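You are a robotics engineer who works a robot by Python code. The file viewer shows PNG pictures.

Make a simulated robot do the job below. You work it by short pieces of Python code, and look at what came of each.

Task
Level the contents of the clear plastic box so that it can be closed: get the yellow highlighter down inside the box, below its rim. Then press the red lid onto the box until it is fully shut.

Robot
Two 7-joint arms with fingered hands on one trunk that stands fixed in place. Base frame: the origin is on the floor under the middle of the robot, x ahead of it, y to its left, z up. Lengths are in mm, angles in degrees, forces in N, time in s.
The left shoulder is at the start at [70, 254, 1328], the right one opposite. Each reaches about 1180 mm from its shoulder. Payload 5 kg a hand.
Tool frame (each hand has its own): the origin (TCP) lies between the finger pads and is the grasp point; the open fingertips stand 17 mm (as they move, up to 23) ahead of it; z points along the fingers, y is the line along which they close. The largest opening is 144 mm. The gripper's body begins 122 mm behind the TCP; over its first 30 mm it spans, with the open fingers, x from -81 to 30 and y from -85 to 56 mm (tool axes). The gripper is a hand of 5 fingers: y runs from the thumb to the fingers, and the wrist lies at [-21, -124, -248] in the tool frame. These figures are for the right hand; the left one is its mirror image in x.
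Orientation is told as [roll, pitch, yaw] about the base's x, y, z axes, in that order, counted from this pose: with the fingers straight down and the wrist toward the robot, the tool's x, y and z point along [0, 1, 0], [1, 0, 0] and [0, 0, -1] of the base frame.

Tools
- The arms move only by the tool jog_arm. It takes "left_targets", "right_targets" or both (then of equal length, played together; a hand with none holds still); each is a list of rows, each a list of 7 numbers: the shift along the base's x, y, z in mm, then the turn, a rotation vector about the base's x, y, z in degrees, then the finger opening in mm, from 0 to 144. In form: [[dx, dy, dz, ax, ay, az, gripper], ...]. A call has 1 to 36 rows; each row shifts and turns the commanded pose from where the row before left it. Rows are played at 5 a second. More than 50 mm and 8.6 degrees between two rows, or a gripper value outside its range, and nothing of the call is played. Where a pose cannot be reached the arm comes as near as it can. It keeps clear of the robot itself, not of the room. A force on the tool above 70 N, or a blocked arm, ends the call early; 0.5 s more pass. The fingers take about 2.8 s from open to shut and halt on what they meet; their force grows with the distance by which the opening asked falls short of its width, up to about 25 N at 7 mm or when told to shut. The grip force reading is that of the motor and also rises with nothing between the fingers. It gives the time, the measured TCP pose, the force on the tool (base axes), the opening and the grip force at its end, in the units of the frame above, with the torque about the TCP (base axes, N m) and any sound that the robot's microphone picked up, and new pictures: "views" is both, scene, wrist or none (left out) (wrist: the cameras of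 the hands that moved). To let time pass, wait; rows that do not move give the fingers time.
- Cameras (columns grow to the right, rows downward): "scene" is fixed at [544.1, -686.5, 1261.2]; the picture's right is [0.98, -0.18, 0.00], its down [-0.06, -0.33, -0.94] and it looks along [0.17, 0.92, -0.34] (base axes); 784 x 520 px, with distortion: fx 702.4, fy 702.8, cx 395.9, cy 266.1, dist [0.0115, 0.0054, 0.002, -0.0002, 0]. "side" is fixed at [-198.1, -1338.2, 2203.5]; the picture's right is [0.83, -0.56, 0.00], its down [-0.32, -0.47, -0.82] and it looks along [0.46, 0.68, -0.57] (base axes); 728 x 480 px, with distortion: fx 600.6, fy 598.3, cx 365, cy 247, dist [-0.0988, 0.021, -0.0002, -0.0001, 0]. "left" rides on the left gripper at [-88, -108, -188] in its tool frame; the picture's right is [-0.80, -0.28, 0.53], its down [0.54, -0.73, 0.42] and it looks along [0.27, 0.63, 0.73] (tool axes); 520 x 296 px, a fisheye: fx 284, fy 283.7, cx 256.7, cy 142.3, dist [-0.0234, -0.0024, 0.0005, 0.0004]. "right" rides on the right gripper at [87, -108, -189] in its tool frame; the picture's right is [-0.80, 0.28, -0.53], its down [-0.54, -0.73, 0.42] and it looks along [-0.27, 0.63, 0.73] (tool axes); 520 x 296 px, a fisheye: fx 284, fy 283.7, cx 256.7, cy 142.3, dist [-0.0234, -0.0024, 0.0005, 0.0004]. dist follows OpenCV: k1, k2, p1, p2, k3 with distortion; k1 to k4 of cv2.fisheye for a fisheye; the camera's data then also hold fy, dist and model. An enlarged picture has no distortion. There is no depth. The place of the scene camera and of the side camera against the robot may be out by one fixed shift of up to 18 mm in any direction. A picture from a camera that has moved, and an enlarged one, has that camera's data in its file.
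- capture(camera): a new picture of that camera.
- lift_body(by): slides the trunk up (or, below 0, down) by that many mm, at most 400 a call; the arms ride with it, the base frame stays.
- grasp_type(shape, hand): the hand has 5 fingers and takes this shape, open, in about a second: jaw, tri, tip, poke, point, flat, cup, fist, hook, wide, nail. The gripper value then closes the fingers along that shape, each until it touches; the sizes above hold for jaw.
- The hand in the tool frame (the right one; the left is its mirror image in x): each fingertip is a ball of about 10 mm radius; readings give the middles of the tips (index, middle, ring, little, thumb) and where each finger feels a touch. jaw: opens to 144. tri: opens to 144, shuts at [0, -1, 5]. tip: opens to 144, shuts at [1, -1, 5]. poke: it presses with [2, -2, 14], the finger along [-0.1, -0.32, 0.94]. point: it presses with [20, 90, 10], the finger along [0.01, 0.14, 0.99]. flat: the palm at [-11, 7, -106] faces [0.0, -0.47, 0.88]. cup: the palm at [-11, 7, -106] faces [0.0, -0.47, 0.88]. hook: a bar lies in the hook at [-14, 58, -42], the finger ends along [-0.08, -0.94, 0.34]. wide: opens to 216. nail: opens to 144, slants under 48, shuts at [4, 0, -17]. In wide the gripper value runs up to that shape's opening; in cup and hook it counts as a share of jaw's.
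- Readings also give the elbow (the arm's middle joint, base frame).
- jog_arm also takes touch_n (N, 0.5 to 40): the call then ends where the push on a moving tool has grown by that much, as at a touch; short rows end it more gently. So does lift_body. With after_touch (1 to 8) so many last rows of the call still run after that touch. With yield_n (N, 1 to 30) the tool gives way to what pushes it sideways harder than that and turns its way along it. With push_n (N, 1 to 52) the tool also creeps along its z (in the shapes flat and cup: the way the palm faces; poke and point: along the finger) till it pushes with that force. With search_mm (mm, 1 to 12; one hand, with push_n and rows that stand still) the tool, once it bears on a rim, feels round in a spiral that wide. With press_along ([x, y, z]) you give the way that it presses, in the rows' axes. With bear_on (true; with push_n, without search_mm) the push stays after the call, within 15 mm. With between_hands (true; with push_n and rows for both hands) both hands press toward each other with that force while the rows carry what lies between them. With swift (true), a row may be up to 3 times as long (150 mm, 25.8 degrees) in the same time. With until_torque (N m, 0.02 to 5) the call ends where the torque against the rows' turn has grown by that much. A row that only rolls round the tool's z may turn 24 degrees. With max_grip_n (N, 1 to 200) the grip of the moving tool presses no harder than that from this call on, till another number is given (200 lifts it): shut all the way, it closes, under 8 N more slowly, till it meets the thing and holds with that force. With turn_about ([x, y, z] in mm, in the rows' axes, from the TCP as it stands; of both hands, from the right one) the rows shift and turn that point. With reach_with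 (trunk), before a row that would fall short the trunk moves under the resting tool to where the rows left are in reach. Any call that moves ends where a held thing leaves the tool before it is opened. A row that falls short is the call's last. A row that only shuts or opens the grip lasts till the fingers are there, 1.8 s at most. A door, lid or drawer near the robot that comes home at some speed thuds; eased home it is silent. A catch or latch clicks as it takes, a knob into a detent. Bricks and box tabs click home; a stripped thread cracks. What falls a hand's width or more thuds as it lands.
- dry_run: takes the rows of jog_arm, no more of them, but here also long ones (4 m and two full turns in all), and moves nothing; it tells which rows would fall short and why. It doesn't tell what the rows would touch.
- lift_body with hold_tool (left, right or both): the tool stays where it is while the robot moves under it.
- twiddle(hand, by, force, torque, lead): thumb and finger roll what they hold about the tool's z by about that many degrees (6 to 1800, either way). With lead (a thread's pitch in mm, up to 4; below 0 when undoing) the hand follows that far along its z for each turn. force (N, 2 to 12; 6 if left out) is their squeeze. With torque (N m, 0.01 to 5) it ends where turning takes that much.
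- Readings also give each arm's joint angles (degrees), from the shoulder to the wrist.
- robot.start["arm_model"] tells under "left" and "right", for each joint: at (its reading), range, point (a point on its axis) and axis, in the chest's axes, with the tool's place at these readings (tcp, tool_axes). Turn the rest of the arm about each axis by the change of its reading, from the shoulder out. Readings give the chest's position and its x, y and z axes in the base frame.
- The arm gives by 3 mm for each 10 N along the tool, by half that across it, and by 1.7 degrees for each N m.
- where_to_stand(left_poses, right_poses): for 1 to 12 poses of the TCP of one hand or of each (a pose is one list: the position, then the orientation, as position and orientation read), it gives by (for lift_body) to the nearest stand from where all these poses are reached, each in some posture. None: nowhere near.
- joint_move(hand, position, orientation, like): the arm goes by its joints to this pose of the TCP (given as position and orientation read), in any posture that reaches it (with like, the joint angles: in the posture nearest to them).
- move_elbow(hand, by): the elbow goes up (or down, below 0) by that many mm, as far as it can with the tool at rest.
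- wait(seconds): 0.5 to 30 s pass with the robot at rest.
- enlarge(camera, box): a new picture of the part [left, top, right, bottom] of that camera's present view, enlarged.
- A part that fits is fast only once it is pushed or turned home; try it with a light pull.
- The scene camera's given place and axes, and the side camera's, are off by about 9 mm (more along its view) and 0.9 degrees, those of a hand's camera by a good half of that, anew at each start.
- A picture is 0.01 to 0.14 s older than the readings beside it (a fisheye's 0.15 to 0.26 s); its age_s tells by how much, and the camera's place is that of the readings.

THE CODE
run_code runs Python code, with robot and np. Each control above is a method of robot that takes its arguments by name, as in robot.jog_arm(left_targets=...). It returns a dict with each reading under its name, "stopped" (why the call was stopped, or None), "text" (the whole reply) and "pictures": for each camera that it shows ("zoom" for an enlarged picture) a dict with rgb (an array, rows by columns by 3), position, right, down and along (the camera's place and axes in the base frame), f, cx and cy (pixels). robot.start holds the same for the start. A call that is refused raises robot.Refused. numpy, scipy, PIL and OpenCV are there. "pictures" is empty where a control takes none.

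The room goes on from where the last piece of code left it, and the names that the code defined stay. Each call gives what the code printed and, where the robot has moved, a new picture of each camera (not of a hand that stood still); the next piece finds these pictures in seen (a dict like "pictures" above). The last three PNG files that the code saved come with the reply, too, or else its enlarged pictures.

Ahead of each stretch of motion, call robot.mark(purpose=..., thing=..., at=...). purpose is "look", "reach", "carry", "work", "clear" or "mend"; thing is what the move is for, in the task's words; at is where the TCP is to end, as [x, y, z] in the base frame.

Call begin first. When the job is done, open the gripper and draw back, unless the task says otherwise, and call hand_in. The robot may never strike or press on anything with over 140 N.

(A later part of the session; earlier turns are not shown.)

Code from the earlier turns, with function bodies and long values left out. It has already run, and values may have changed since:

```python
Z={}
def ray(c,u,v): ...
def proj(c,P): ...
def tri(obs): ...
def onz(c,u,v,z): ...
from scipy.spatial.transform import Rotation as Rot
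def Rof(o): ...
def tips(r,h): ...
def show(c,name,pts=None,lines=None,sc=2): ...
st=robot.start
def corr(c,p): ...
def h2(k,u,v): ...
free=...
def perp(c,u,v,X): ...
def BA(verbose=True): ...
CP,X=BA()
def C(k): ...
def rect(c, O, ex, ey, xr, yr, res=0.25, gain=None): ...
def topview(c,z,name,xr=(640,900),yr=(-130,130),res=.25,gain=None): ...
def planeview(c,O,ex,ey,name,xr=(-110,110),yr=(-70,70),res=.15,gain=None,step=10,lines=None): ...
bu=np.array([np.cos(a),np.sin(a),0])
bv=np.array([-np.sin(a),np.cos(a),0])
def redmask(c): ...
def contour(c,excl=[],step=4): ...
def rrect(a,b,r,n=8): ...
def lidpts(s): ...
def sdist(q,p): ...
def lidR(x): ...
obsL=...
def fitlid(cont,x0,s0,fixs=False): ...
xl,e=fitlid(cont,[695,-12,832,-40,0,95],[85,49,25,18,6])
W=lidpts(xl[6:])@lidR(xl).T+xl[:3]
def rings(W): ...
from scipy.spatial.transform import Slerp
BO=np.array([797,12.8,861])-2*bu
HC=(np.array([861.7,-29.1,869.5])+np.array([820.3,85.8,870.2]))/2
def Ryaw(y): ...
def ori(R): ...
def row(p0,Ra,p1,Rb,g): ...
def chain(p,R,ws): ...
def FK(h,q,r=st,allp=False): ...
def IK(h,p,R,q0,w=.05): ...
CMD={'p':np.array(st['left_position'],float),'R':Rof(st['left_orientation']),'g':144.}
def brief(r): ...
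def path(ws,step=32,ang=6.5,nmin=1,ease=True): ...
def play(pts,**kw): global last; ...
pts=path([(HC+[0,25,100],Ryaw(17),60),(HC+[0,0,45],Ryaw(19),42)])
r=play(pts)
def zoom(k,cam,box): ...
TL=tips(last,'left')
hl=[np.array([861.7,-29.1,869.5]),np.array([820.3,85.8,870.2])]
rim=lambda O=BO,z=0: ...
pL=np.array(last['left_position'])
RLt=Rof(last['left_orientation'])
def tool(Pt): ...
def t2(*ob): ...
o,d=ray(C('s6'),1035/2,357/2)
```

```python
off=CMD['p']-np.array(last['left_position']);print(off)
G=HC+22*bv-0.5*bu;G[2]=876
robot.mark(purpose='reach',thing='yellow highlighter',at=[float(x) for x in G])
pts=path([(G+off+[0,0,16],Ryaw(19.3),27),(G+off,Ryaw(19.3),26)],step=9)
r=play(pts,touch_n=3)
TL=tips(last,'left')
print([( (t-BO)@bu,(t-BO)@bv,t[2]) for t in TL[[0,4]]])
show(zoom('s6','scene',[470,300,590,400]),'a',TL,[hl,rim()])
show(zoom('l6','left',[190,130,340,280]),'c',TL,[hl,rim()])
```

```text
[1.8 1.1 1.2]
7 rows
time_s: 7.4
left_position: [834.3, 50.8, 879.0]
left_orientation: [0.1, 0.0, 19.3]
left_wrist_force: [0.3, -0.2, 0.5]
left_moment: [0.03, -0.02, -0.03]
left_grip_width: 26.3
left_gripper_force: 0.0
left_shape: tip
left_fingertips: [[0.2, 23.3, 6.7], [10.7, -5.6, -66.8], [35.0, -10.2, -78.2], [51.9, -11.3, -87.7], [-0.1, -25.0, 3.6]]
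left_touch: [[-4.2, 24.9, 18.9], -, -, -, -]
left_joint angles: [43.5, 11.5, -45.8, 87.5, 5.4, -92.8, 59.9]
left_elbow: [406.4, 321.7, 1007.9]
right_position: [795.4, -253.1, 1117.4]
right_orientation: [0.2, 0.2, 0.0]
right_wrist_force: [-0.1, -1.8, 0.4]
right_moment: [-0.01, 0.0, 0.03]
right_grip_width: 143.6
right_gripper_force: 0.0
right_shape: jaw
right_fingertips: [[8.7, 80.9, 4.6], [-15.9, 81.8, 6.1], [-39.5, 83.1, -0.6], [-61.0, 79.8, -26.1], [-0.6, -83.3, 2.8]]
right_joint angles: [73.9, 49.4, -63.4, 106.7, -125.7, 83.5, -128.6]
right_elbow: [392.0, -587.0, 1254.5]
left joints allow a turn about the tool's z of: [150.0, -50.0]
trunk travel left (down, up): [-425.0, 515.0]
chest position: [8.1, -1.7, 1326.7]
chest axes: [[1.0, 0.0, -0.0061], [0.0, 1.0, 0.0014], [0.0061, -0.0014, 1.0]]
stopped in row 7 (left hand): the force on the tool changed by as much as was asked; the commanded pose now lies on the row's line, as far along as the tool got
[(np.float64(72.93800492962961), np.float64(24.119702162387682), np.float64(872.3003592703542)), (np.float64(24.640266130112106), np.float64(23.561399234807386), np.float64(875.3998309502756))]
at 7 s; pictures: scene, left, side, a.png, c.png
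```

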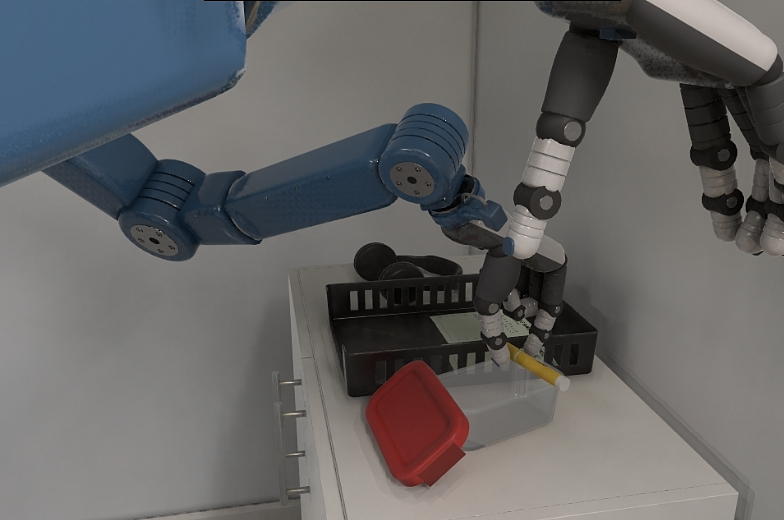

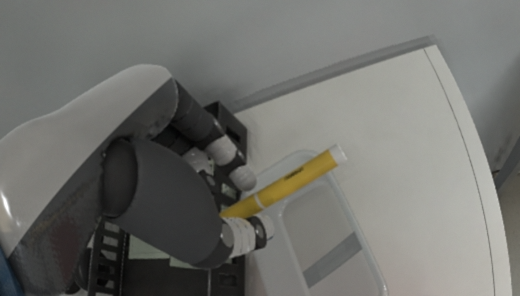

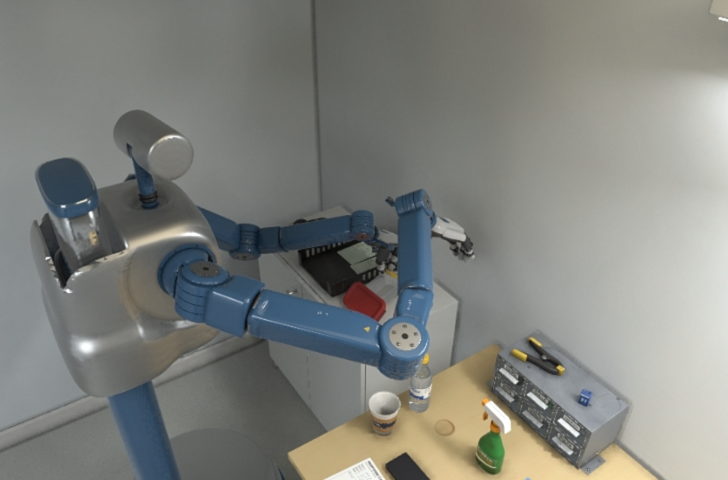

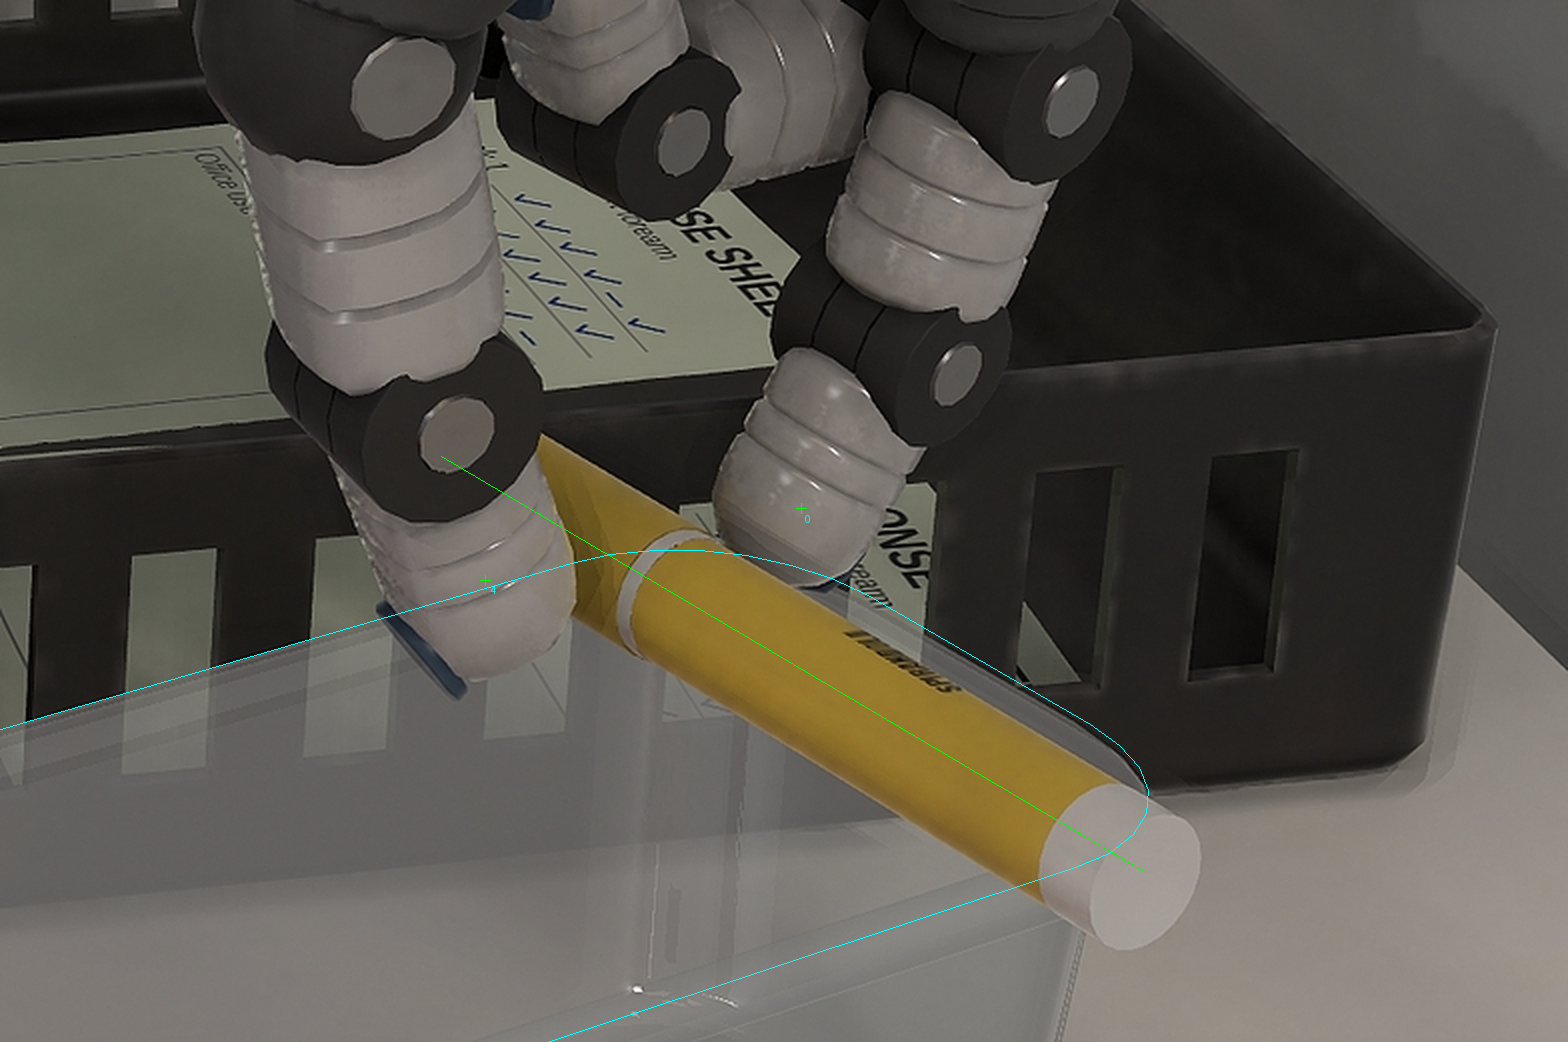

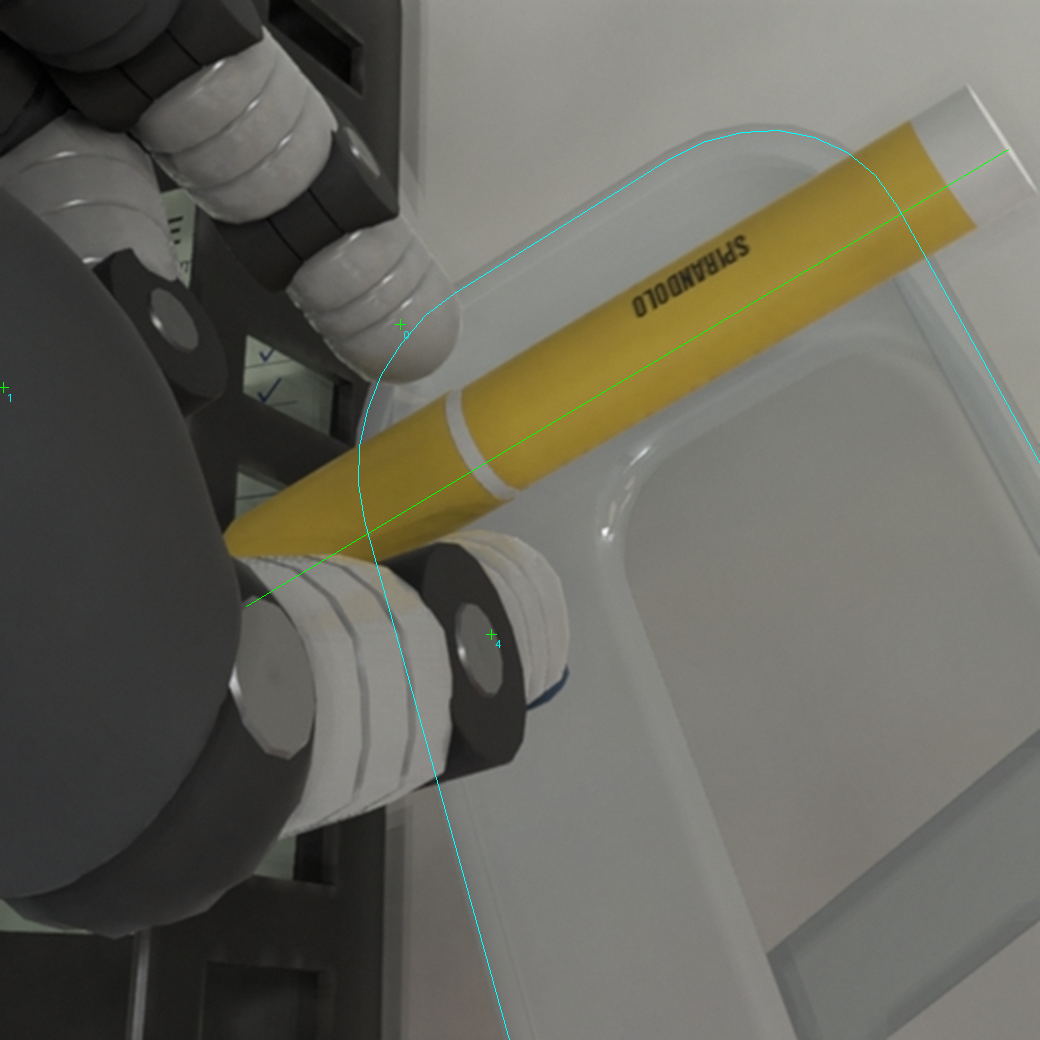

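```python
p=CMD['p'].copy();R=Ryaw(19.3);CMD['R']=R
a1=p-1.8*bu-2.5*bv
pts=[(a1,R,21),(a1+[0,0,-1.5],R,21),(a1+[0,0,-3.5],R,21),(a1+[0,0,-3.5]+1.0*bu,R,14),(a1+[0,0,-3.5]+1.0*bu,R,0)]
r=play(pts,max_grip_n=10)
TL=tips(last,'left')
print([np.array([(t-BO)@bu,(t-BO)@bv,t[2]]) for t in TL[[0,4]]])
show(zoom('s6','scene',[440,300,600,460]),'a',TL,[hl,rim()])
show(zoom('l6','left',[190,130,390,296]),'c',TL,[hl,rim()])
```

```text
5 rows
time_s: 9.3
left_position: [834.3, 47.5, 877.2]
left_orientation: [0.1, 0.1, 19.3]
left_wrist_force: [0.6, 0.4, 1.1]
left_moment: [0.0, 0.01, -0.03]
left_grip_width: 18.0
left_gripper_force: 10.2
left_shape: tip
left_fingertips: [[-2.5, 15.6, 5.3], [12.1, -5.0, -80.7], [36.1, -9.3, -91.8], [51.7, -9.3, -99.4], [-0.1, -16.7, 2.5]]
left_touch: [[-1.8, 8.8, 5.5], -, -, -, [0.1, -7.8, 5.3]]
left_joint angles: [43.4, 11.2, -45.9, 87.2, 5.2, -92.7, 60.0]
left_elbow: [408.9, 321.0, 1007.8]
right_position: [795.3, -253.1, 1117.6]
right_orientation: [0.2, 0.1, 0.0]
right_wrist_force: [0.2, 0.9, 0.0]
right_moment: [0.01, 0.0, -0.01]
right_grip_width: 143.6
right_gripper_force: 0.0
right_shape: jaw
right_fingertips: [[8.7, 80.9, 4.6], [-15.9, 81.8, 6.1], [-39.5, 83.1, -0.6], [-61.0, 79.8, -26.1], [-0.6, -83.3, 2.8]]
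right_joint angles: [73.9, 49.4, -63.4, 106.7, -125.7, 83.5, -128.6]
right_elbow: [392.0, -587.0, 1254.5]
left joints allow a turn about the tool's z of: [150.0, -60.0]
trunk travel left (down, up): [-425.0, 515.0]
chest position: [7.9, -1.7, 1326.7]
chest axes: [[1.0, 0.0, -0.006], [0.0, 1.0, 0.0014], [0.006, -0.0014, 1.0]]
[array([ 64.2,  18.3, 871.9]), array([ 31.9,  20.5, 874.7])]
at 9 s; pictures: scene, left, side, a.png, c.png
```

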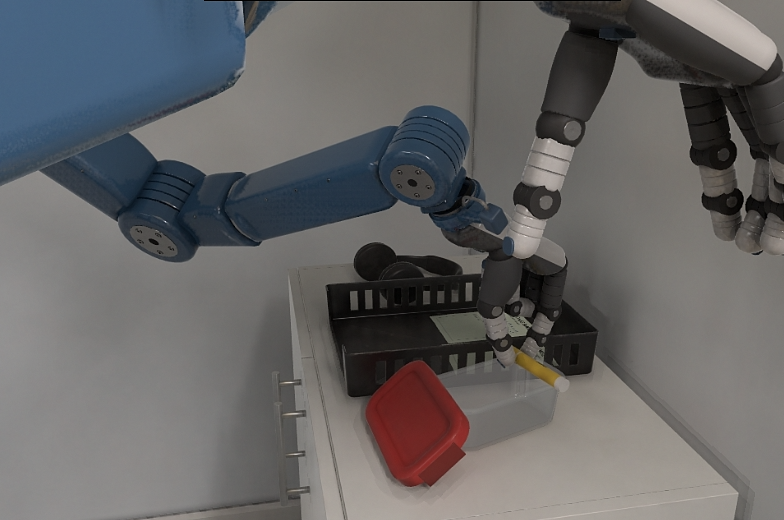

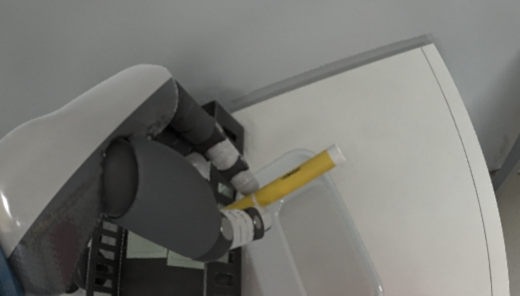

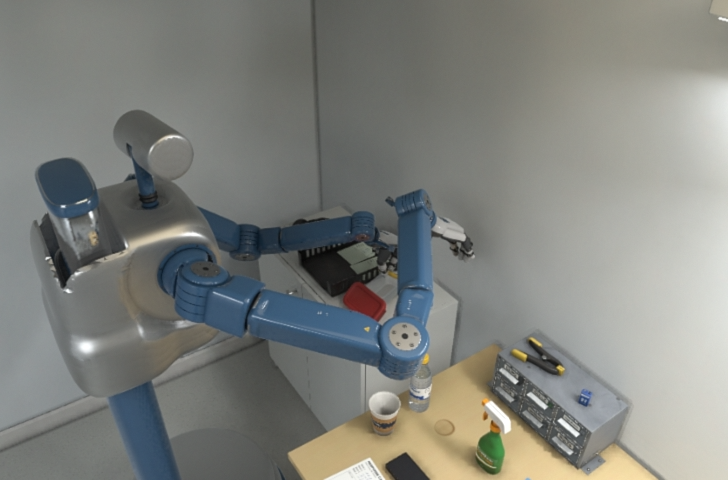

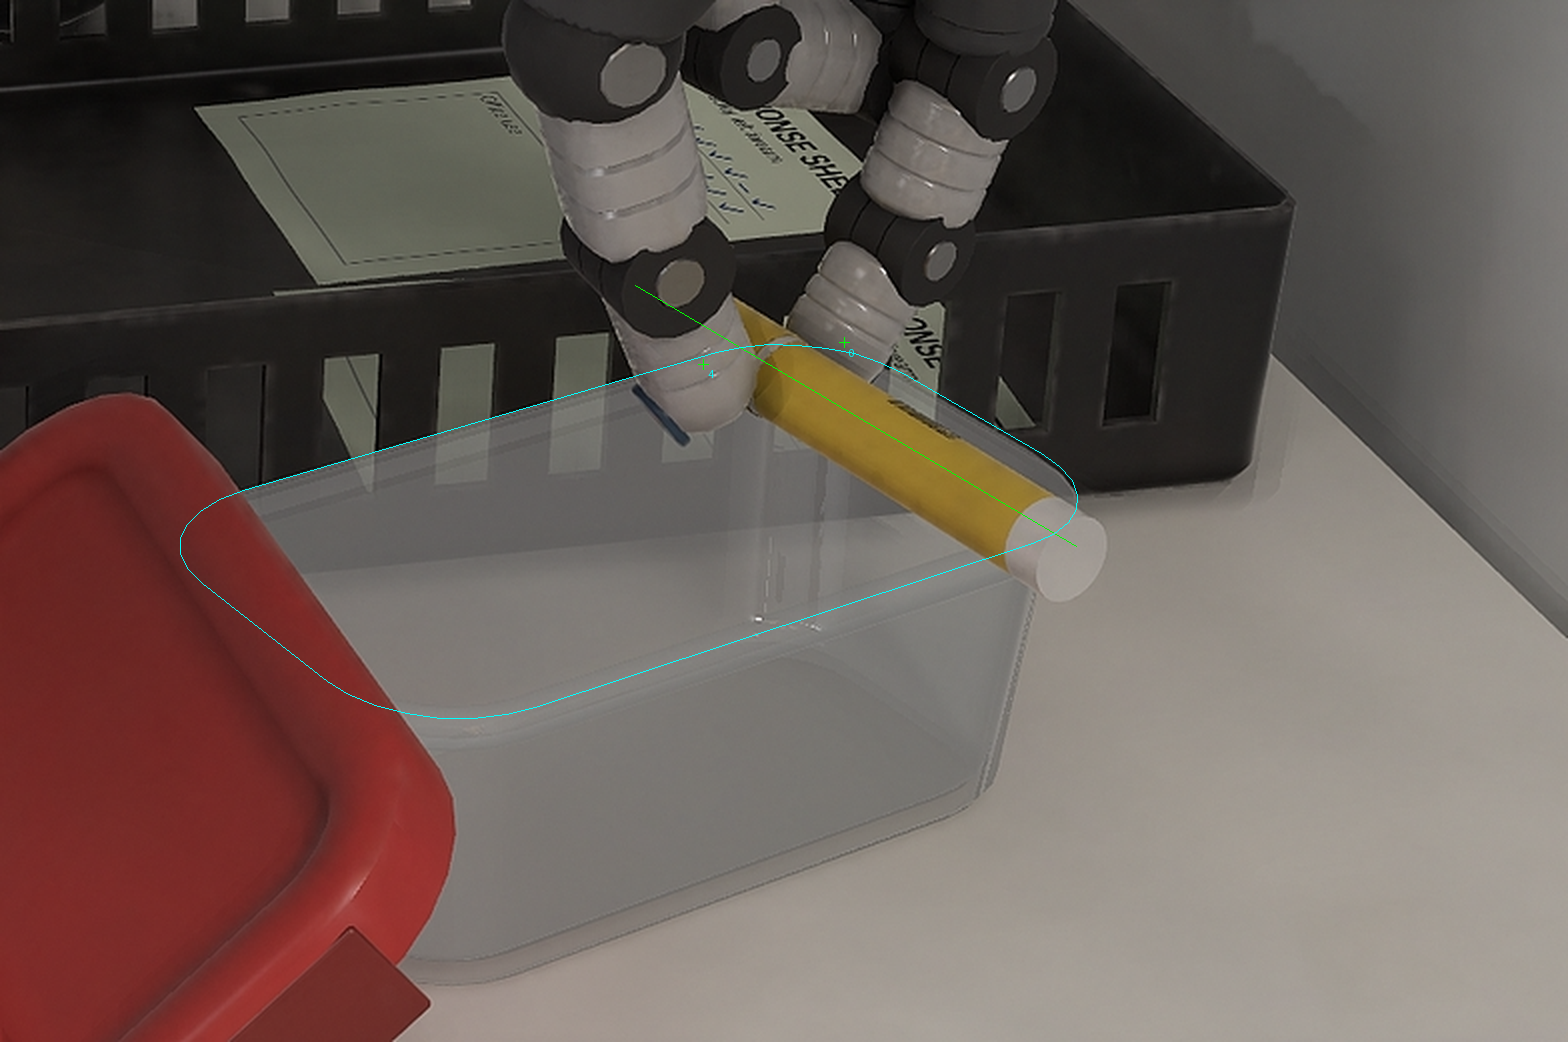

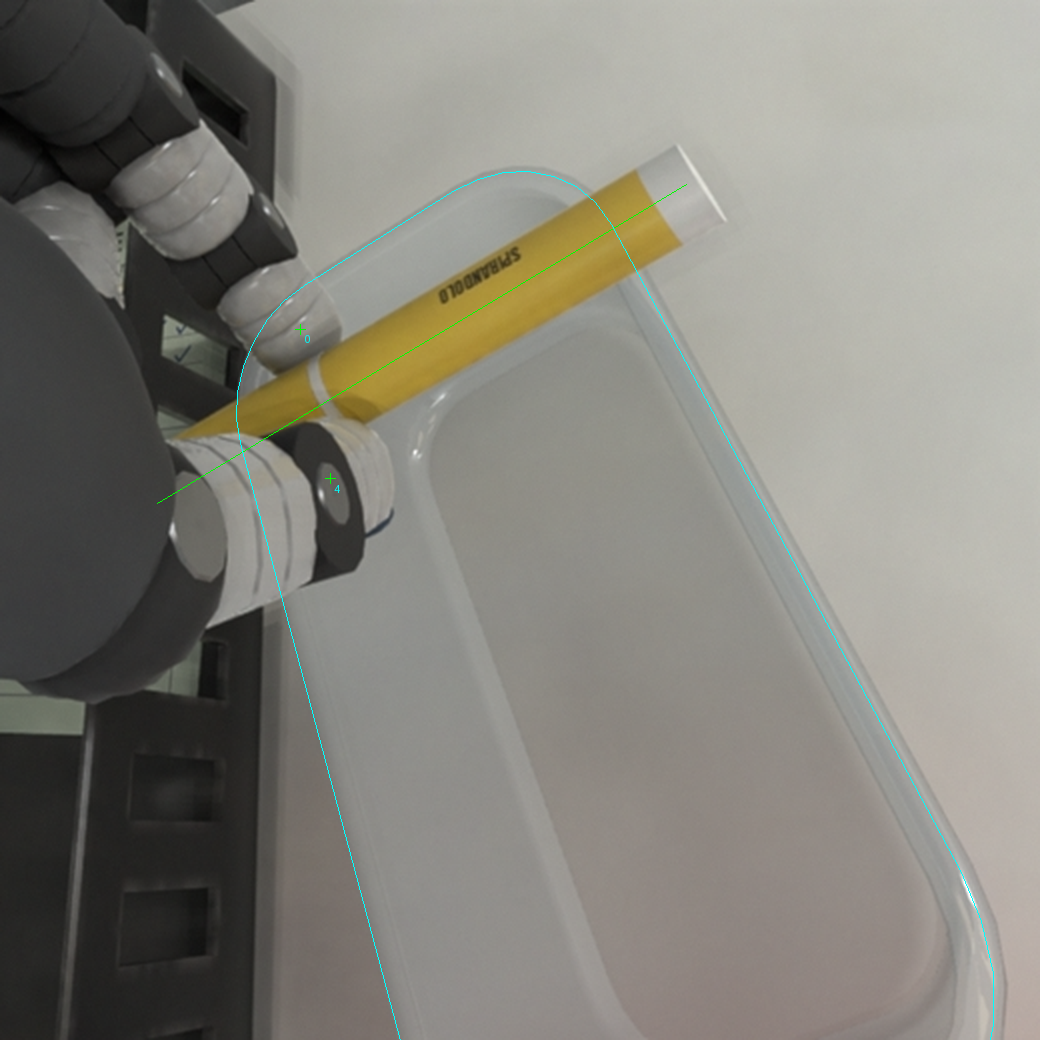

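```python
def Rtilt(yaw,t):  # fingers lean toward +u by t
    return Rot.from_rotvec(-np.radians(t)*bv).as_matrix()@Ryaw(yaw)
print(Rtilt(-71,30)[:,2])
H1=BO+20*bu;H1[2]=903
robot.mark(purpose='carry',thing='yellow highlighter',at=[float(x) for x in (BO+15*bu+[0,0,2])])
p=CMD['p']
pts=path([(p+[0,0,8],Ryaw(19.3),0)],step=8,ease=False)
sv=dict(CMD);CMD.update(p=pts[-1][0],R=pts[-1][1])
pts+=path([(p+[0,0,22]-3*bu-3*bv,Ryaw(10),0),(H1,Rtilt(-71,10),0)],step=12,ang=7.5)
CMD.update(sv)
r=play(pts)
TL=tips(last,'left')
show(zoom('s6','scene',[420,280,600,460]),'a',TL,[rim()])
show(zoom('l6','left',[200,100,420,296]),'c',TL,[rim()])
```

```text
[ 0.5  0.2 -0.9]
15 rows
time_s: 12.8
left_position: [813.8, 17.7, 903.6]
left_orientation: [10.3, 0.1, -71.0]
left_wrist_force: [0.5, 0.3, 0.0]
left_moment: [0.0, -0.04, 0.0]
left_grip_width: 18.0
left_gripper_force: 9.6
left_shape: tip
left_fingertips: [[-2.5, 15.6, 5.3], [12.3, -3.0, -83.6], [36.3, -5.7, -93.0], [52.9, -8.3, -101.3], [-1.4, -16.3, 3.0]]
left_touch: [[-2.0, 8.6, 7.3], -, -, -, [-0.9, -9.1, 5.0]]
left_joint angles: [52.2, 23.8, -53.1, 86.1, 60.9, -66.1, -28.9]
left_elbow: [433.3, 413.6, 1072.8]
right_position: [795.3, -253.0, 1117.6]
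right_orientation: [0.2, 0.1, 0.0]
right_wrist_force: [-0.8, 0.1, 0.8]
right_moment: [-0.03, 0.01, -0.02]
right_grip_width: 143.6
right_gripper_force: 0.0
right_shape: jaw
right_fingertips: [[8.7, 80.9, 4.6], [-15.9, 81.8, 6.1], [-39.5, 83.1, -0.6], [-61.0, 79.8, -26.1], [-0.6, -83.3, 2.8]]
right_joint angles: [73.9, 49.4, -63.4, 106.8, -125.7, 83.4, -128.6]
right_elbow: [390.6, -588.9, 1254.0]
left joints allow a turn about the tool's z of: [140.0, -140.0]
trunk travel left (down, up): [-425.0, 515.0]
chest position: [8.3, -1.2, 1326.8]
chest axes: [[1.0, 0.0, -0.0063], [0.0, 1.0, 0.001], [0.0063, -0.001, 1.0]]
at 13 s; pictures: scene, left, side, a.png, c.png
```

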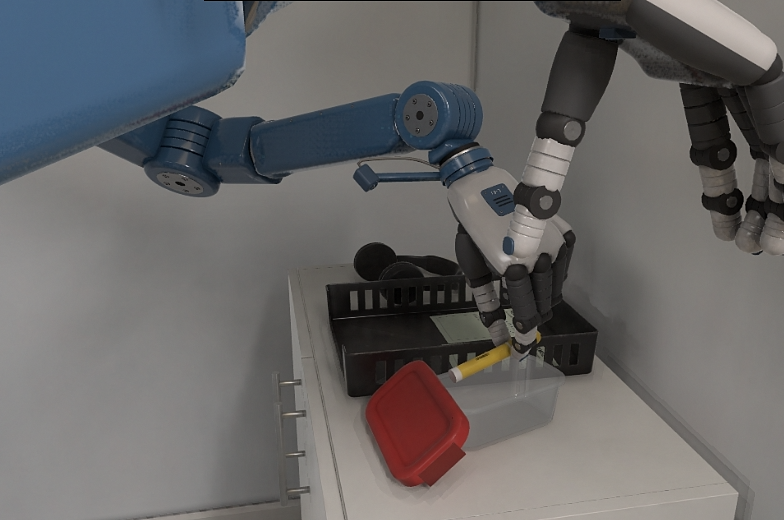

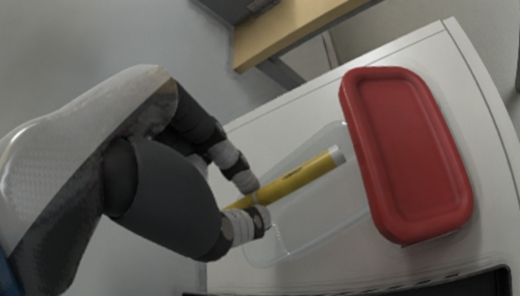

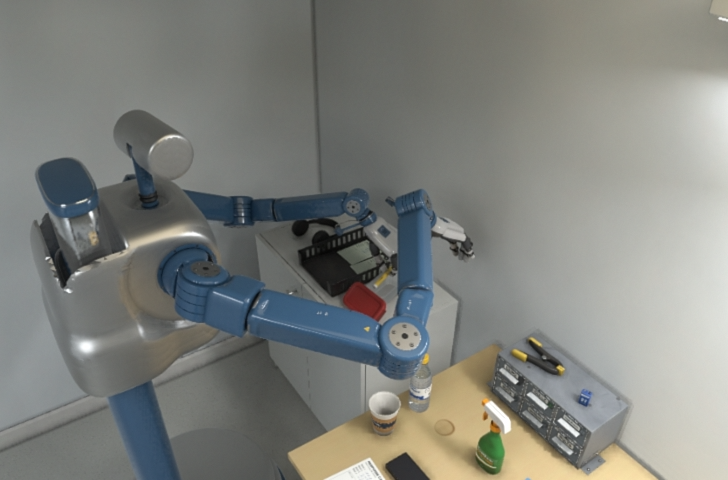

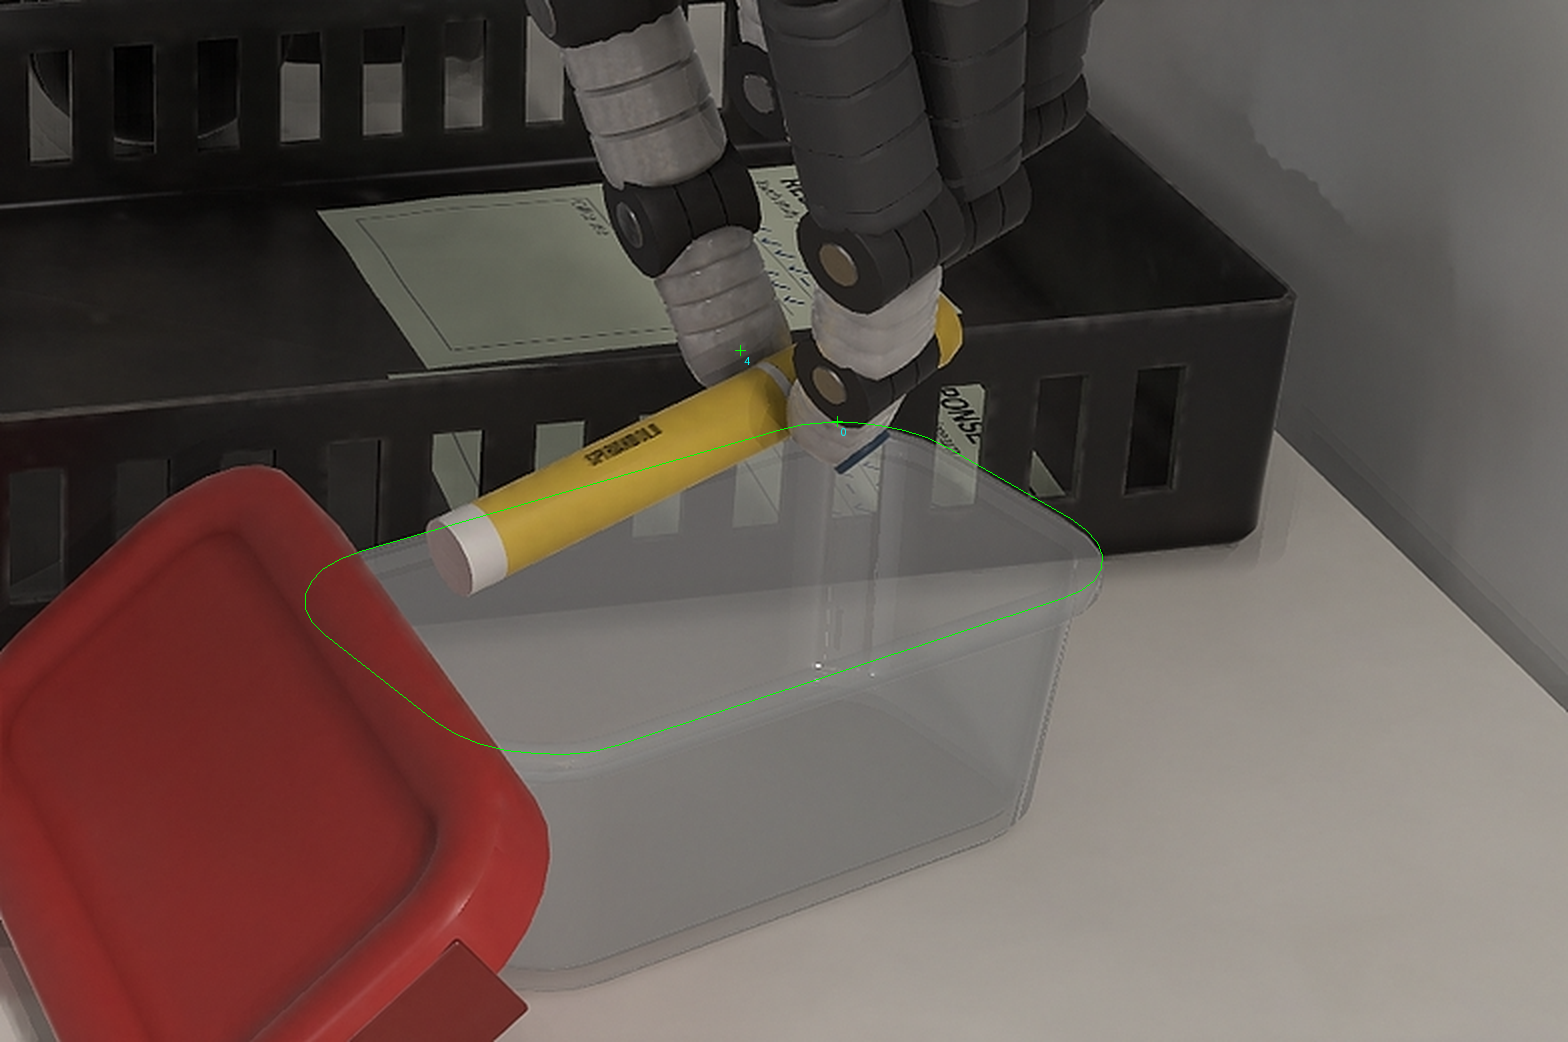

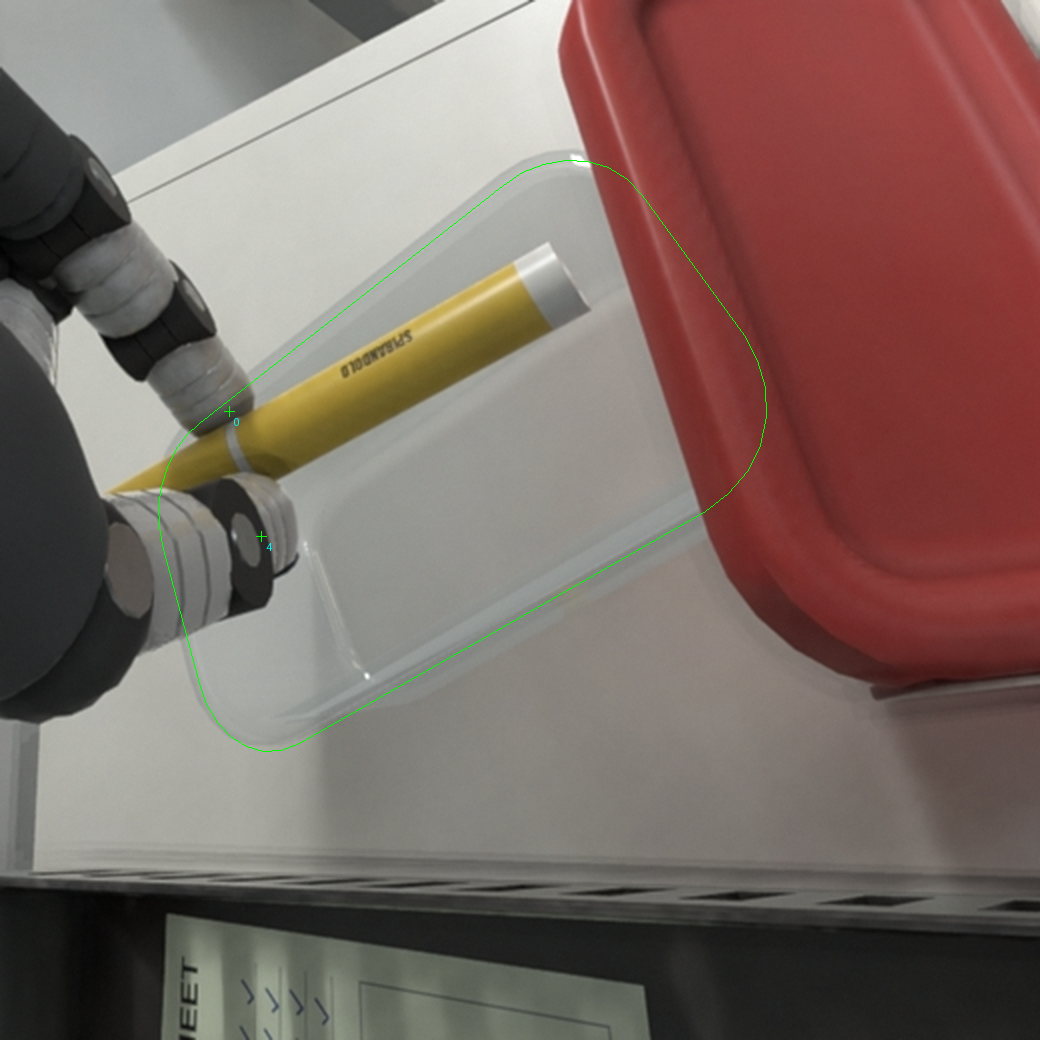

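```python
pL=np.array(last['left_position']);RLt=Rof(last['left_orientation'])
Wt,e=t2(('s6',449,560),('l6',571,275));print('white',Wt,e,'tool',tool(Wt))
Z['s7']=Z['s6'];Z['l7']=Z['l6']
c=zoom('l8','left',[320,10,520,270])
show(c,'a',[X['tab']],rings(W))
c=zoom('l9','left',[170,170,520,296])
show(c,'b',[X[k] for k in X])
```

```text
white [735.4  -9.6 882.9] [1.2, 1.2] tool [-85.3   0.3   5.5]
at 13 s; pictures: a.png, b.png
```

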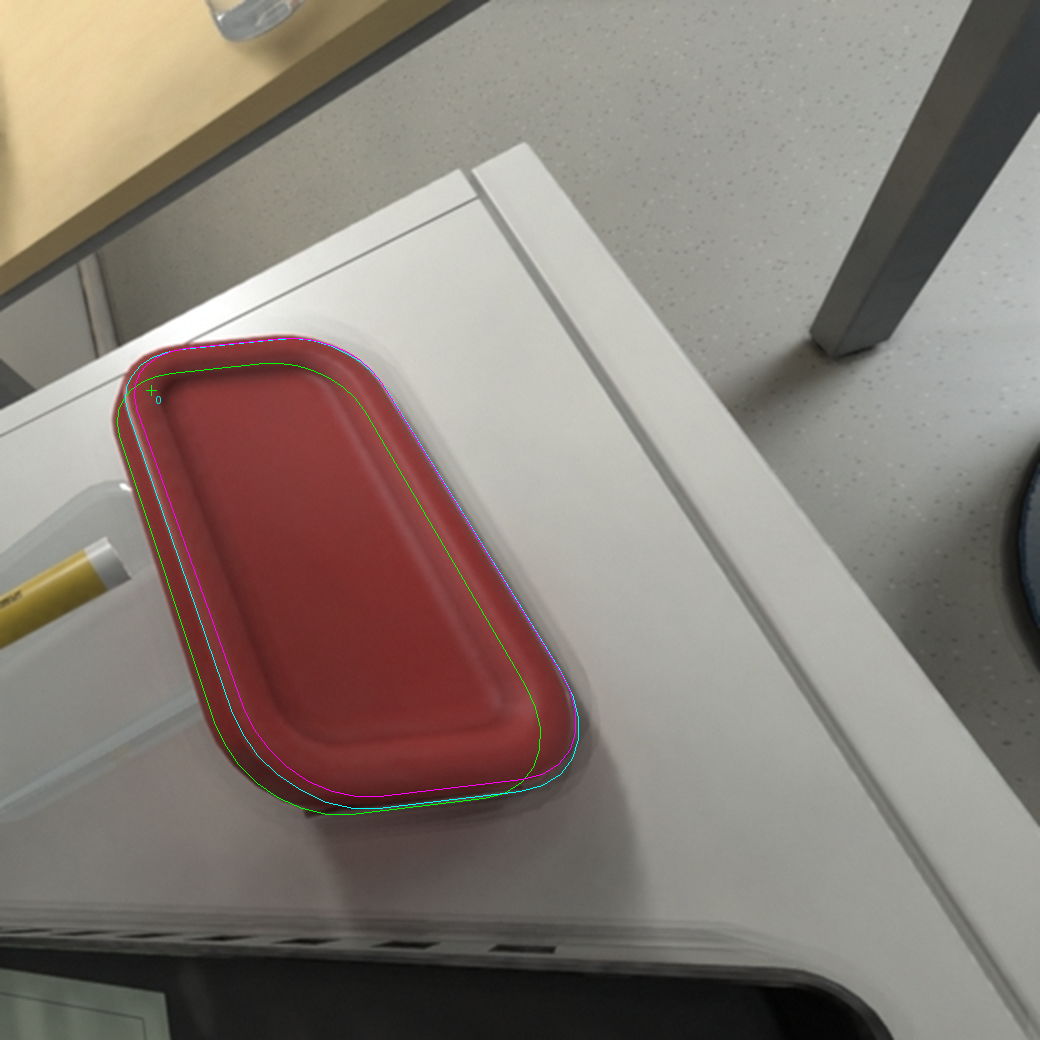

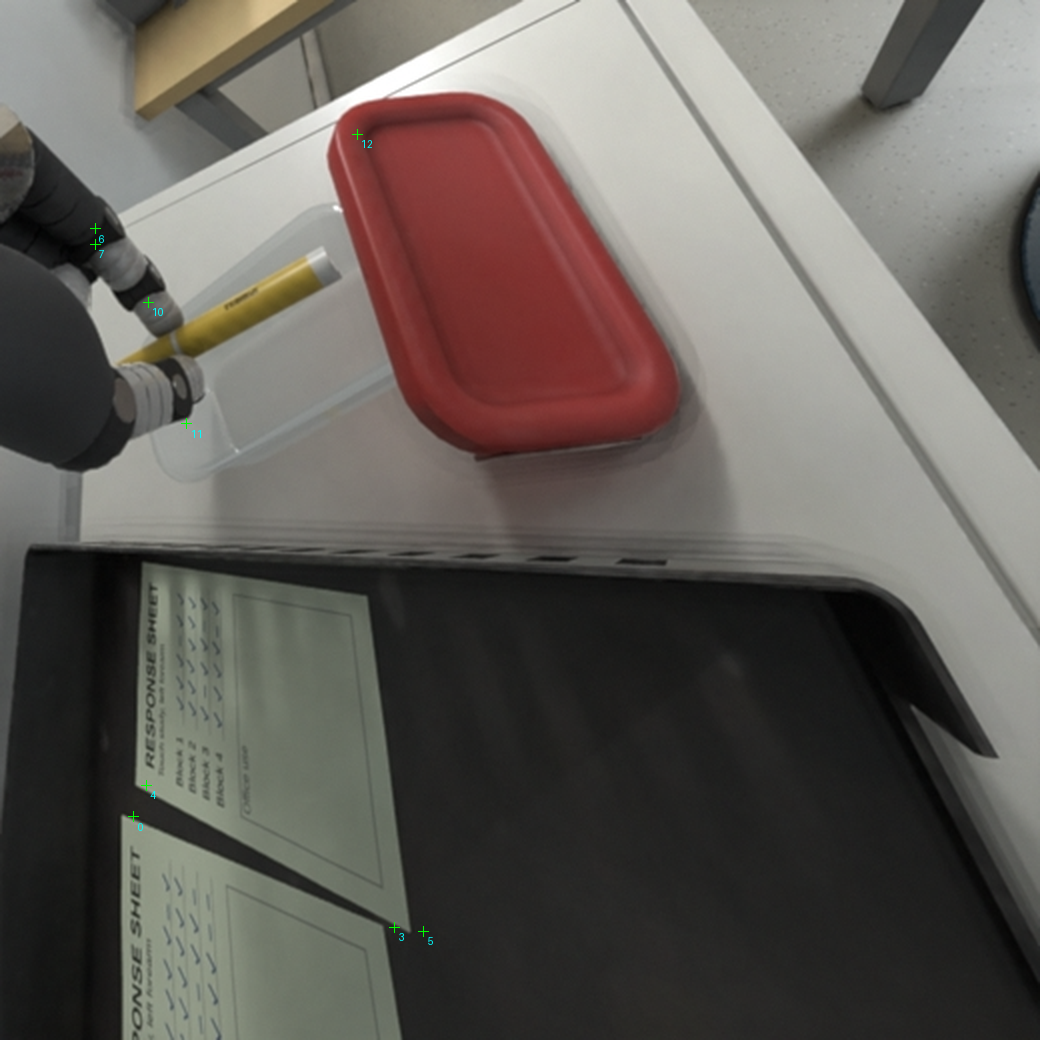

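```python
free['A1'].append(h2('l9',121,815));free['B2'].append(h2('l9',135,784));free['B3'].append(h2('l9',410,933))
free['B1']=[h2('l9',142,563),h2('l3',295,379)];free['B4']=[h2('l9',368,596),h2('l3',436,559)]
free['white2']=[h2('s7',449,560),h2('l7',571,275)]
CP,X=BA()
obsL2=obsL+[('l8',[[(148,402),(175,402),(260,393),(260,415),(148,415)]])]
cont=[(C(k),contour(Z[k],e)) for k,e in obsL2]
xl,e=fitlid(cont,xl[:6],xl[6:]);print(np.round(xl,2).tolist(),e)
W=lidpts(xl[6:])@lidR(xl).T+xl[:3];print(W.min(0),W.max(0))
planeview(C('l7'),BO,bu,bv,'a',gain=(100,220));planeview(C('r1'),BO,bu,bv,'b',gain=(90,200));planeview(C('s7'),BO,bu,bv,'c',gain=(20,180))
```

```text
32.78204475334941
s [-3.14, 4.8, -2.36, 0.79, 0.35, 0.34]
r [3.09, -5.49, -1.15, 0.9, 0.8, 0.33]
l [5.41, -3.31, -1.12, -0.76, 0.26, -0.52]
d [-3.06, 17.58, 3.93, -0.26, -0.19, -0.59]
A1 [944.5 234.5 807.8]
A2 [941.1 338.  808.5]
A3 [793.5 333.3 807.9]
A4 [797.7 229.8 807.7]
B2 [934.  219.5 808.1]
B3 [786.5 227.9 807.2]
C1 [ 999.7 -159.   802.7]
C2 [ 999.3 -142.2  802.8]
C3 [999.9 639.8 803.1]
C4 [598.6 235.2 802.2]
white [862.7 -29.8 870.6]
ring [835.2  43.7 872.6]
tab [726.8 -97.4 841.6]
B1 [926.4 115.7 808.8]
B4 [780.8 122.6 806.7]
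white2 [735.6  -9.4 883.1]
[('A1', 's5', 0.5), ('A1', 'r3', 0.4), ('A1', 'l3', 1.4), ('A1', 'd1', 0.5), ('A1', 'd2', 0.4), ('A1', 'l9', 1.0), ('A2', 's5', 0.3), ('A2', 'l3', 0.6), ('A2', 'd2', 0.7), ('A3', 's5', 0.5), ('A3', 'l3', 0.6), ('A3', 'd1', 0.4), ('A3', 'd2', 0.5), ('A4', 's5', 0.3), ('A4', 'l3', 0.2), ('A4', 'd1', 1.3), ('A4', 'd2', 2.1), ('B2', 'r3', 0.4), ('B2', 'l3', 0.2), ('B2', 'd1', 0.1), ('B2', 'd2', 0.3), ('B2', 'l9', 0.4), ('B3', 's5', 0.2), ('B3', 'l3', 0.2), ('B3', 'd1', 0.4), ('B3', 'd2', 0.8), ('B3', 'l9', 0.6), ('C1', 'r3', 0.5), ('C1', 'l3', 0.8), ('C1', 's0', 0.6), ('C2', 'r3', 0.5), ('C2', 'l3', 0.4), ('C2', 'd1', 0.8), ('C3', 's5', 0.8), ('C3', 'd2', 1.2), ('C4', 's5', 0.8), ('C4', 'l3', 0.7), ('white', 's2', 0.2), ('white', 'r3', 0.2), ('white', 'l3', 0.1), ('ring', 's2', 0.5), ('ring', 'r3', 0.2), ('ring', 'l3', 0.6), ('ring', 'd1', 1.3), ('tab', 's3', 0.1), ('tab', 'r1', 0.1), ('tab', 'd1', 0.3), ('B1', 'l9', 0.7), ('B1', 'l3', 0.8), ('B4', 'l9', 0.6), ('B4', 'l3', 0.6), ('white2', 's7', 0.4), ('white2', 'l7', 0.4), ('tip', 's4', 1.6), ('tip', 's4', 0.8), ('tip', 's4', 0.9), ('tip', 's4', 0.7), ('tip', 's4', 1.0), ('tip', 's4', 1.5), ('tip', 'd2', 1.2), ('tip', 'd2', 1.7), ('tip', 'd2', 0.7), ('tip', 'd2', 0.3), ('tip', 'd2', 0.7), ('tip', 'r2', 0.3), ('tip', 'r2', 0.7), ('tip', 'r2', 0.3), ('tip', 'l2', 0.9), ('tip', 'l2', 1.0), ('tip', 'l2', 1.7)]
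sd white [0.8 0.8 1.1]
[695.07, -15.61, 833.37, -39.94, -0.4, 94.82, 84.14, 48.04, 29.47, 16.09, 0.82] 2.4788890023351855
[ 643.8 -101.5  802.1] [736.4  69.3 876.6]
at 13 s; pictures: a.png, b.png, c.png
```

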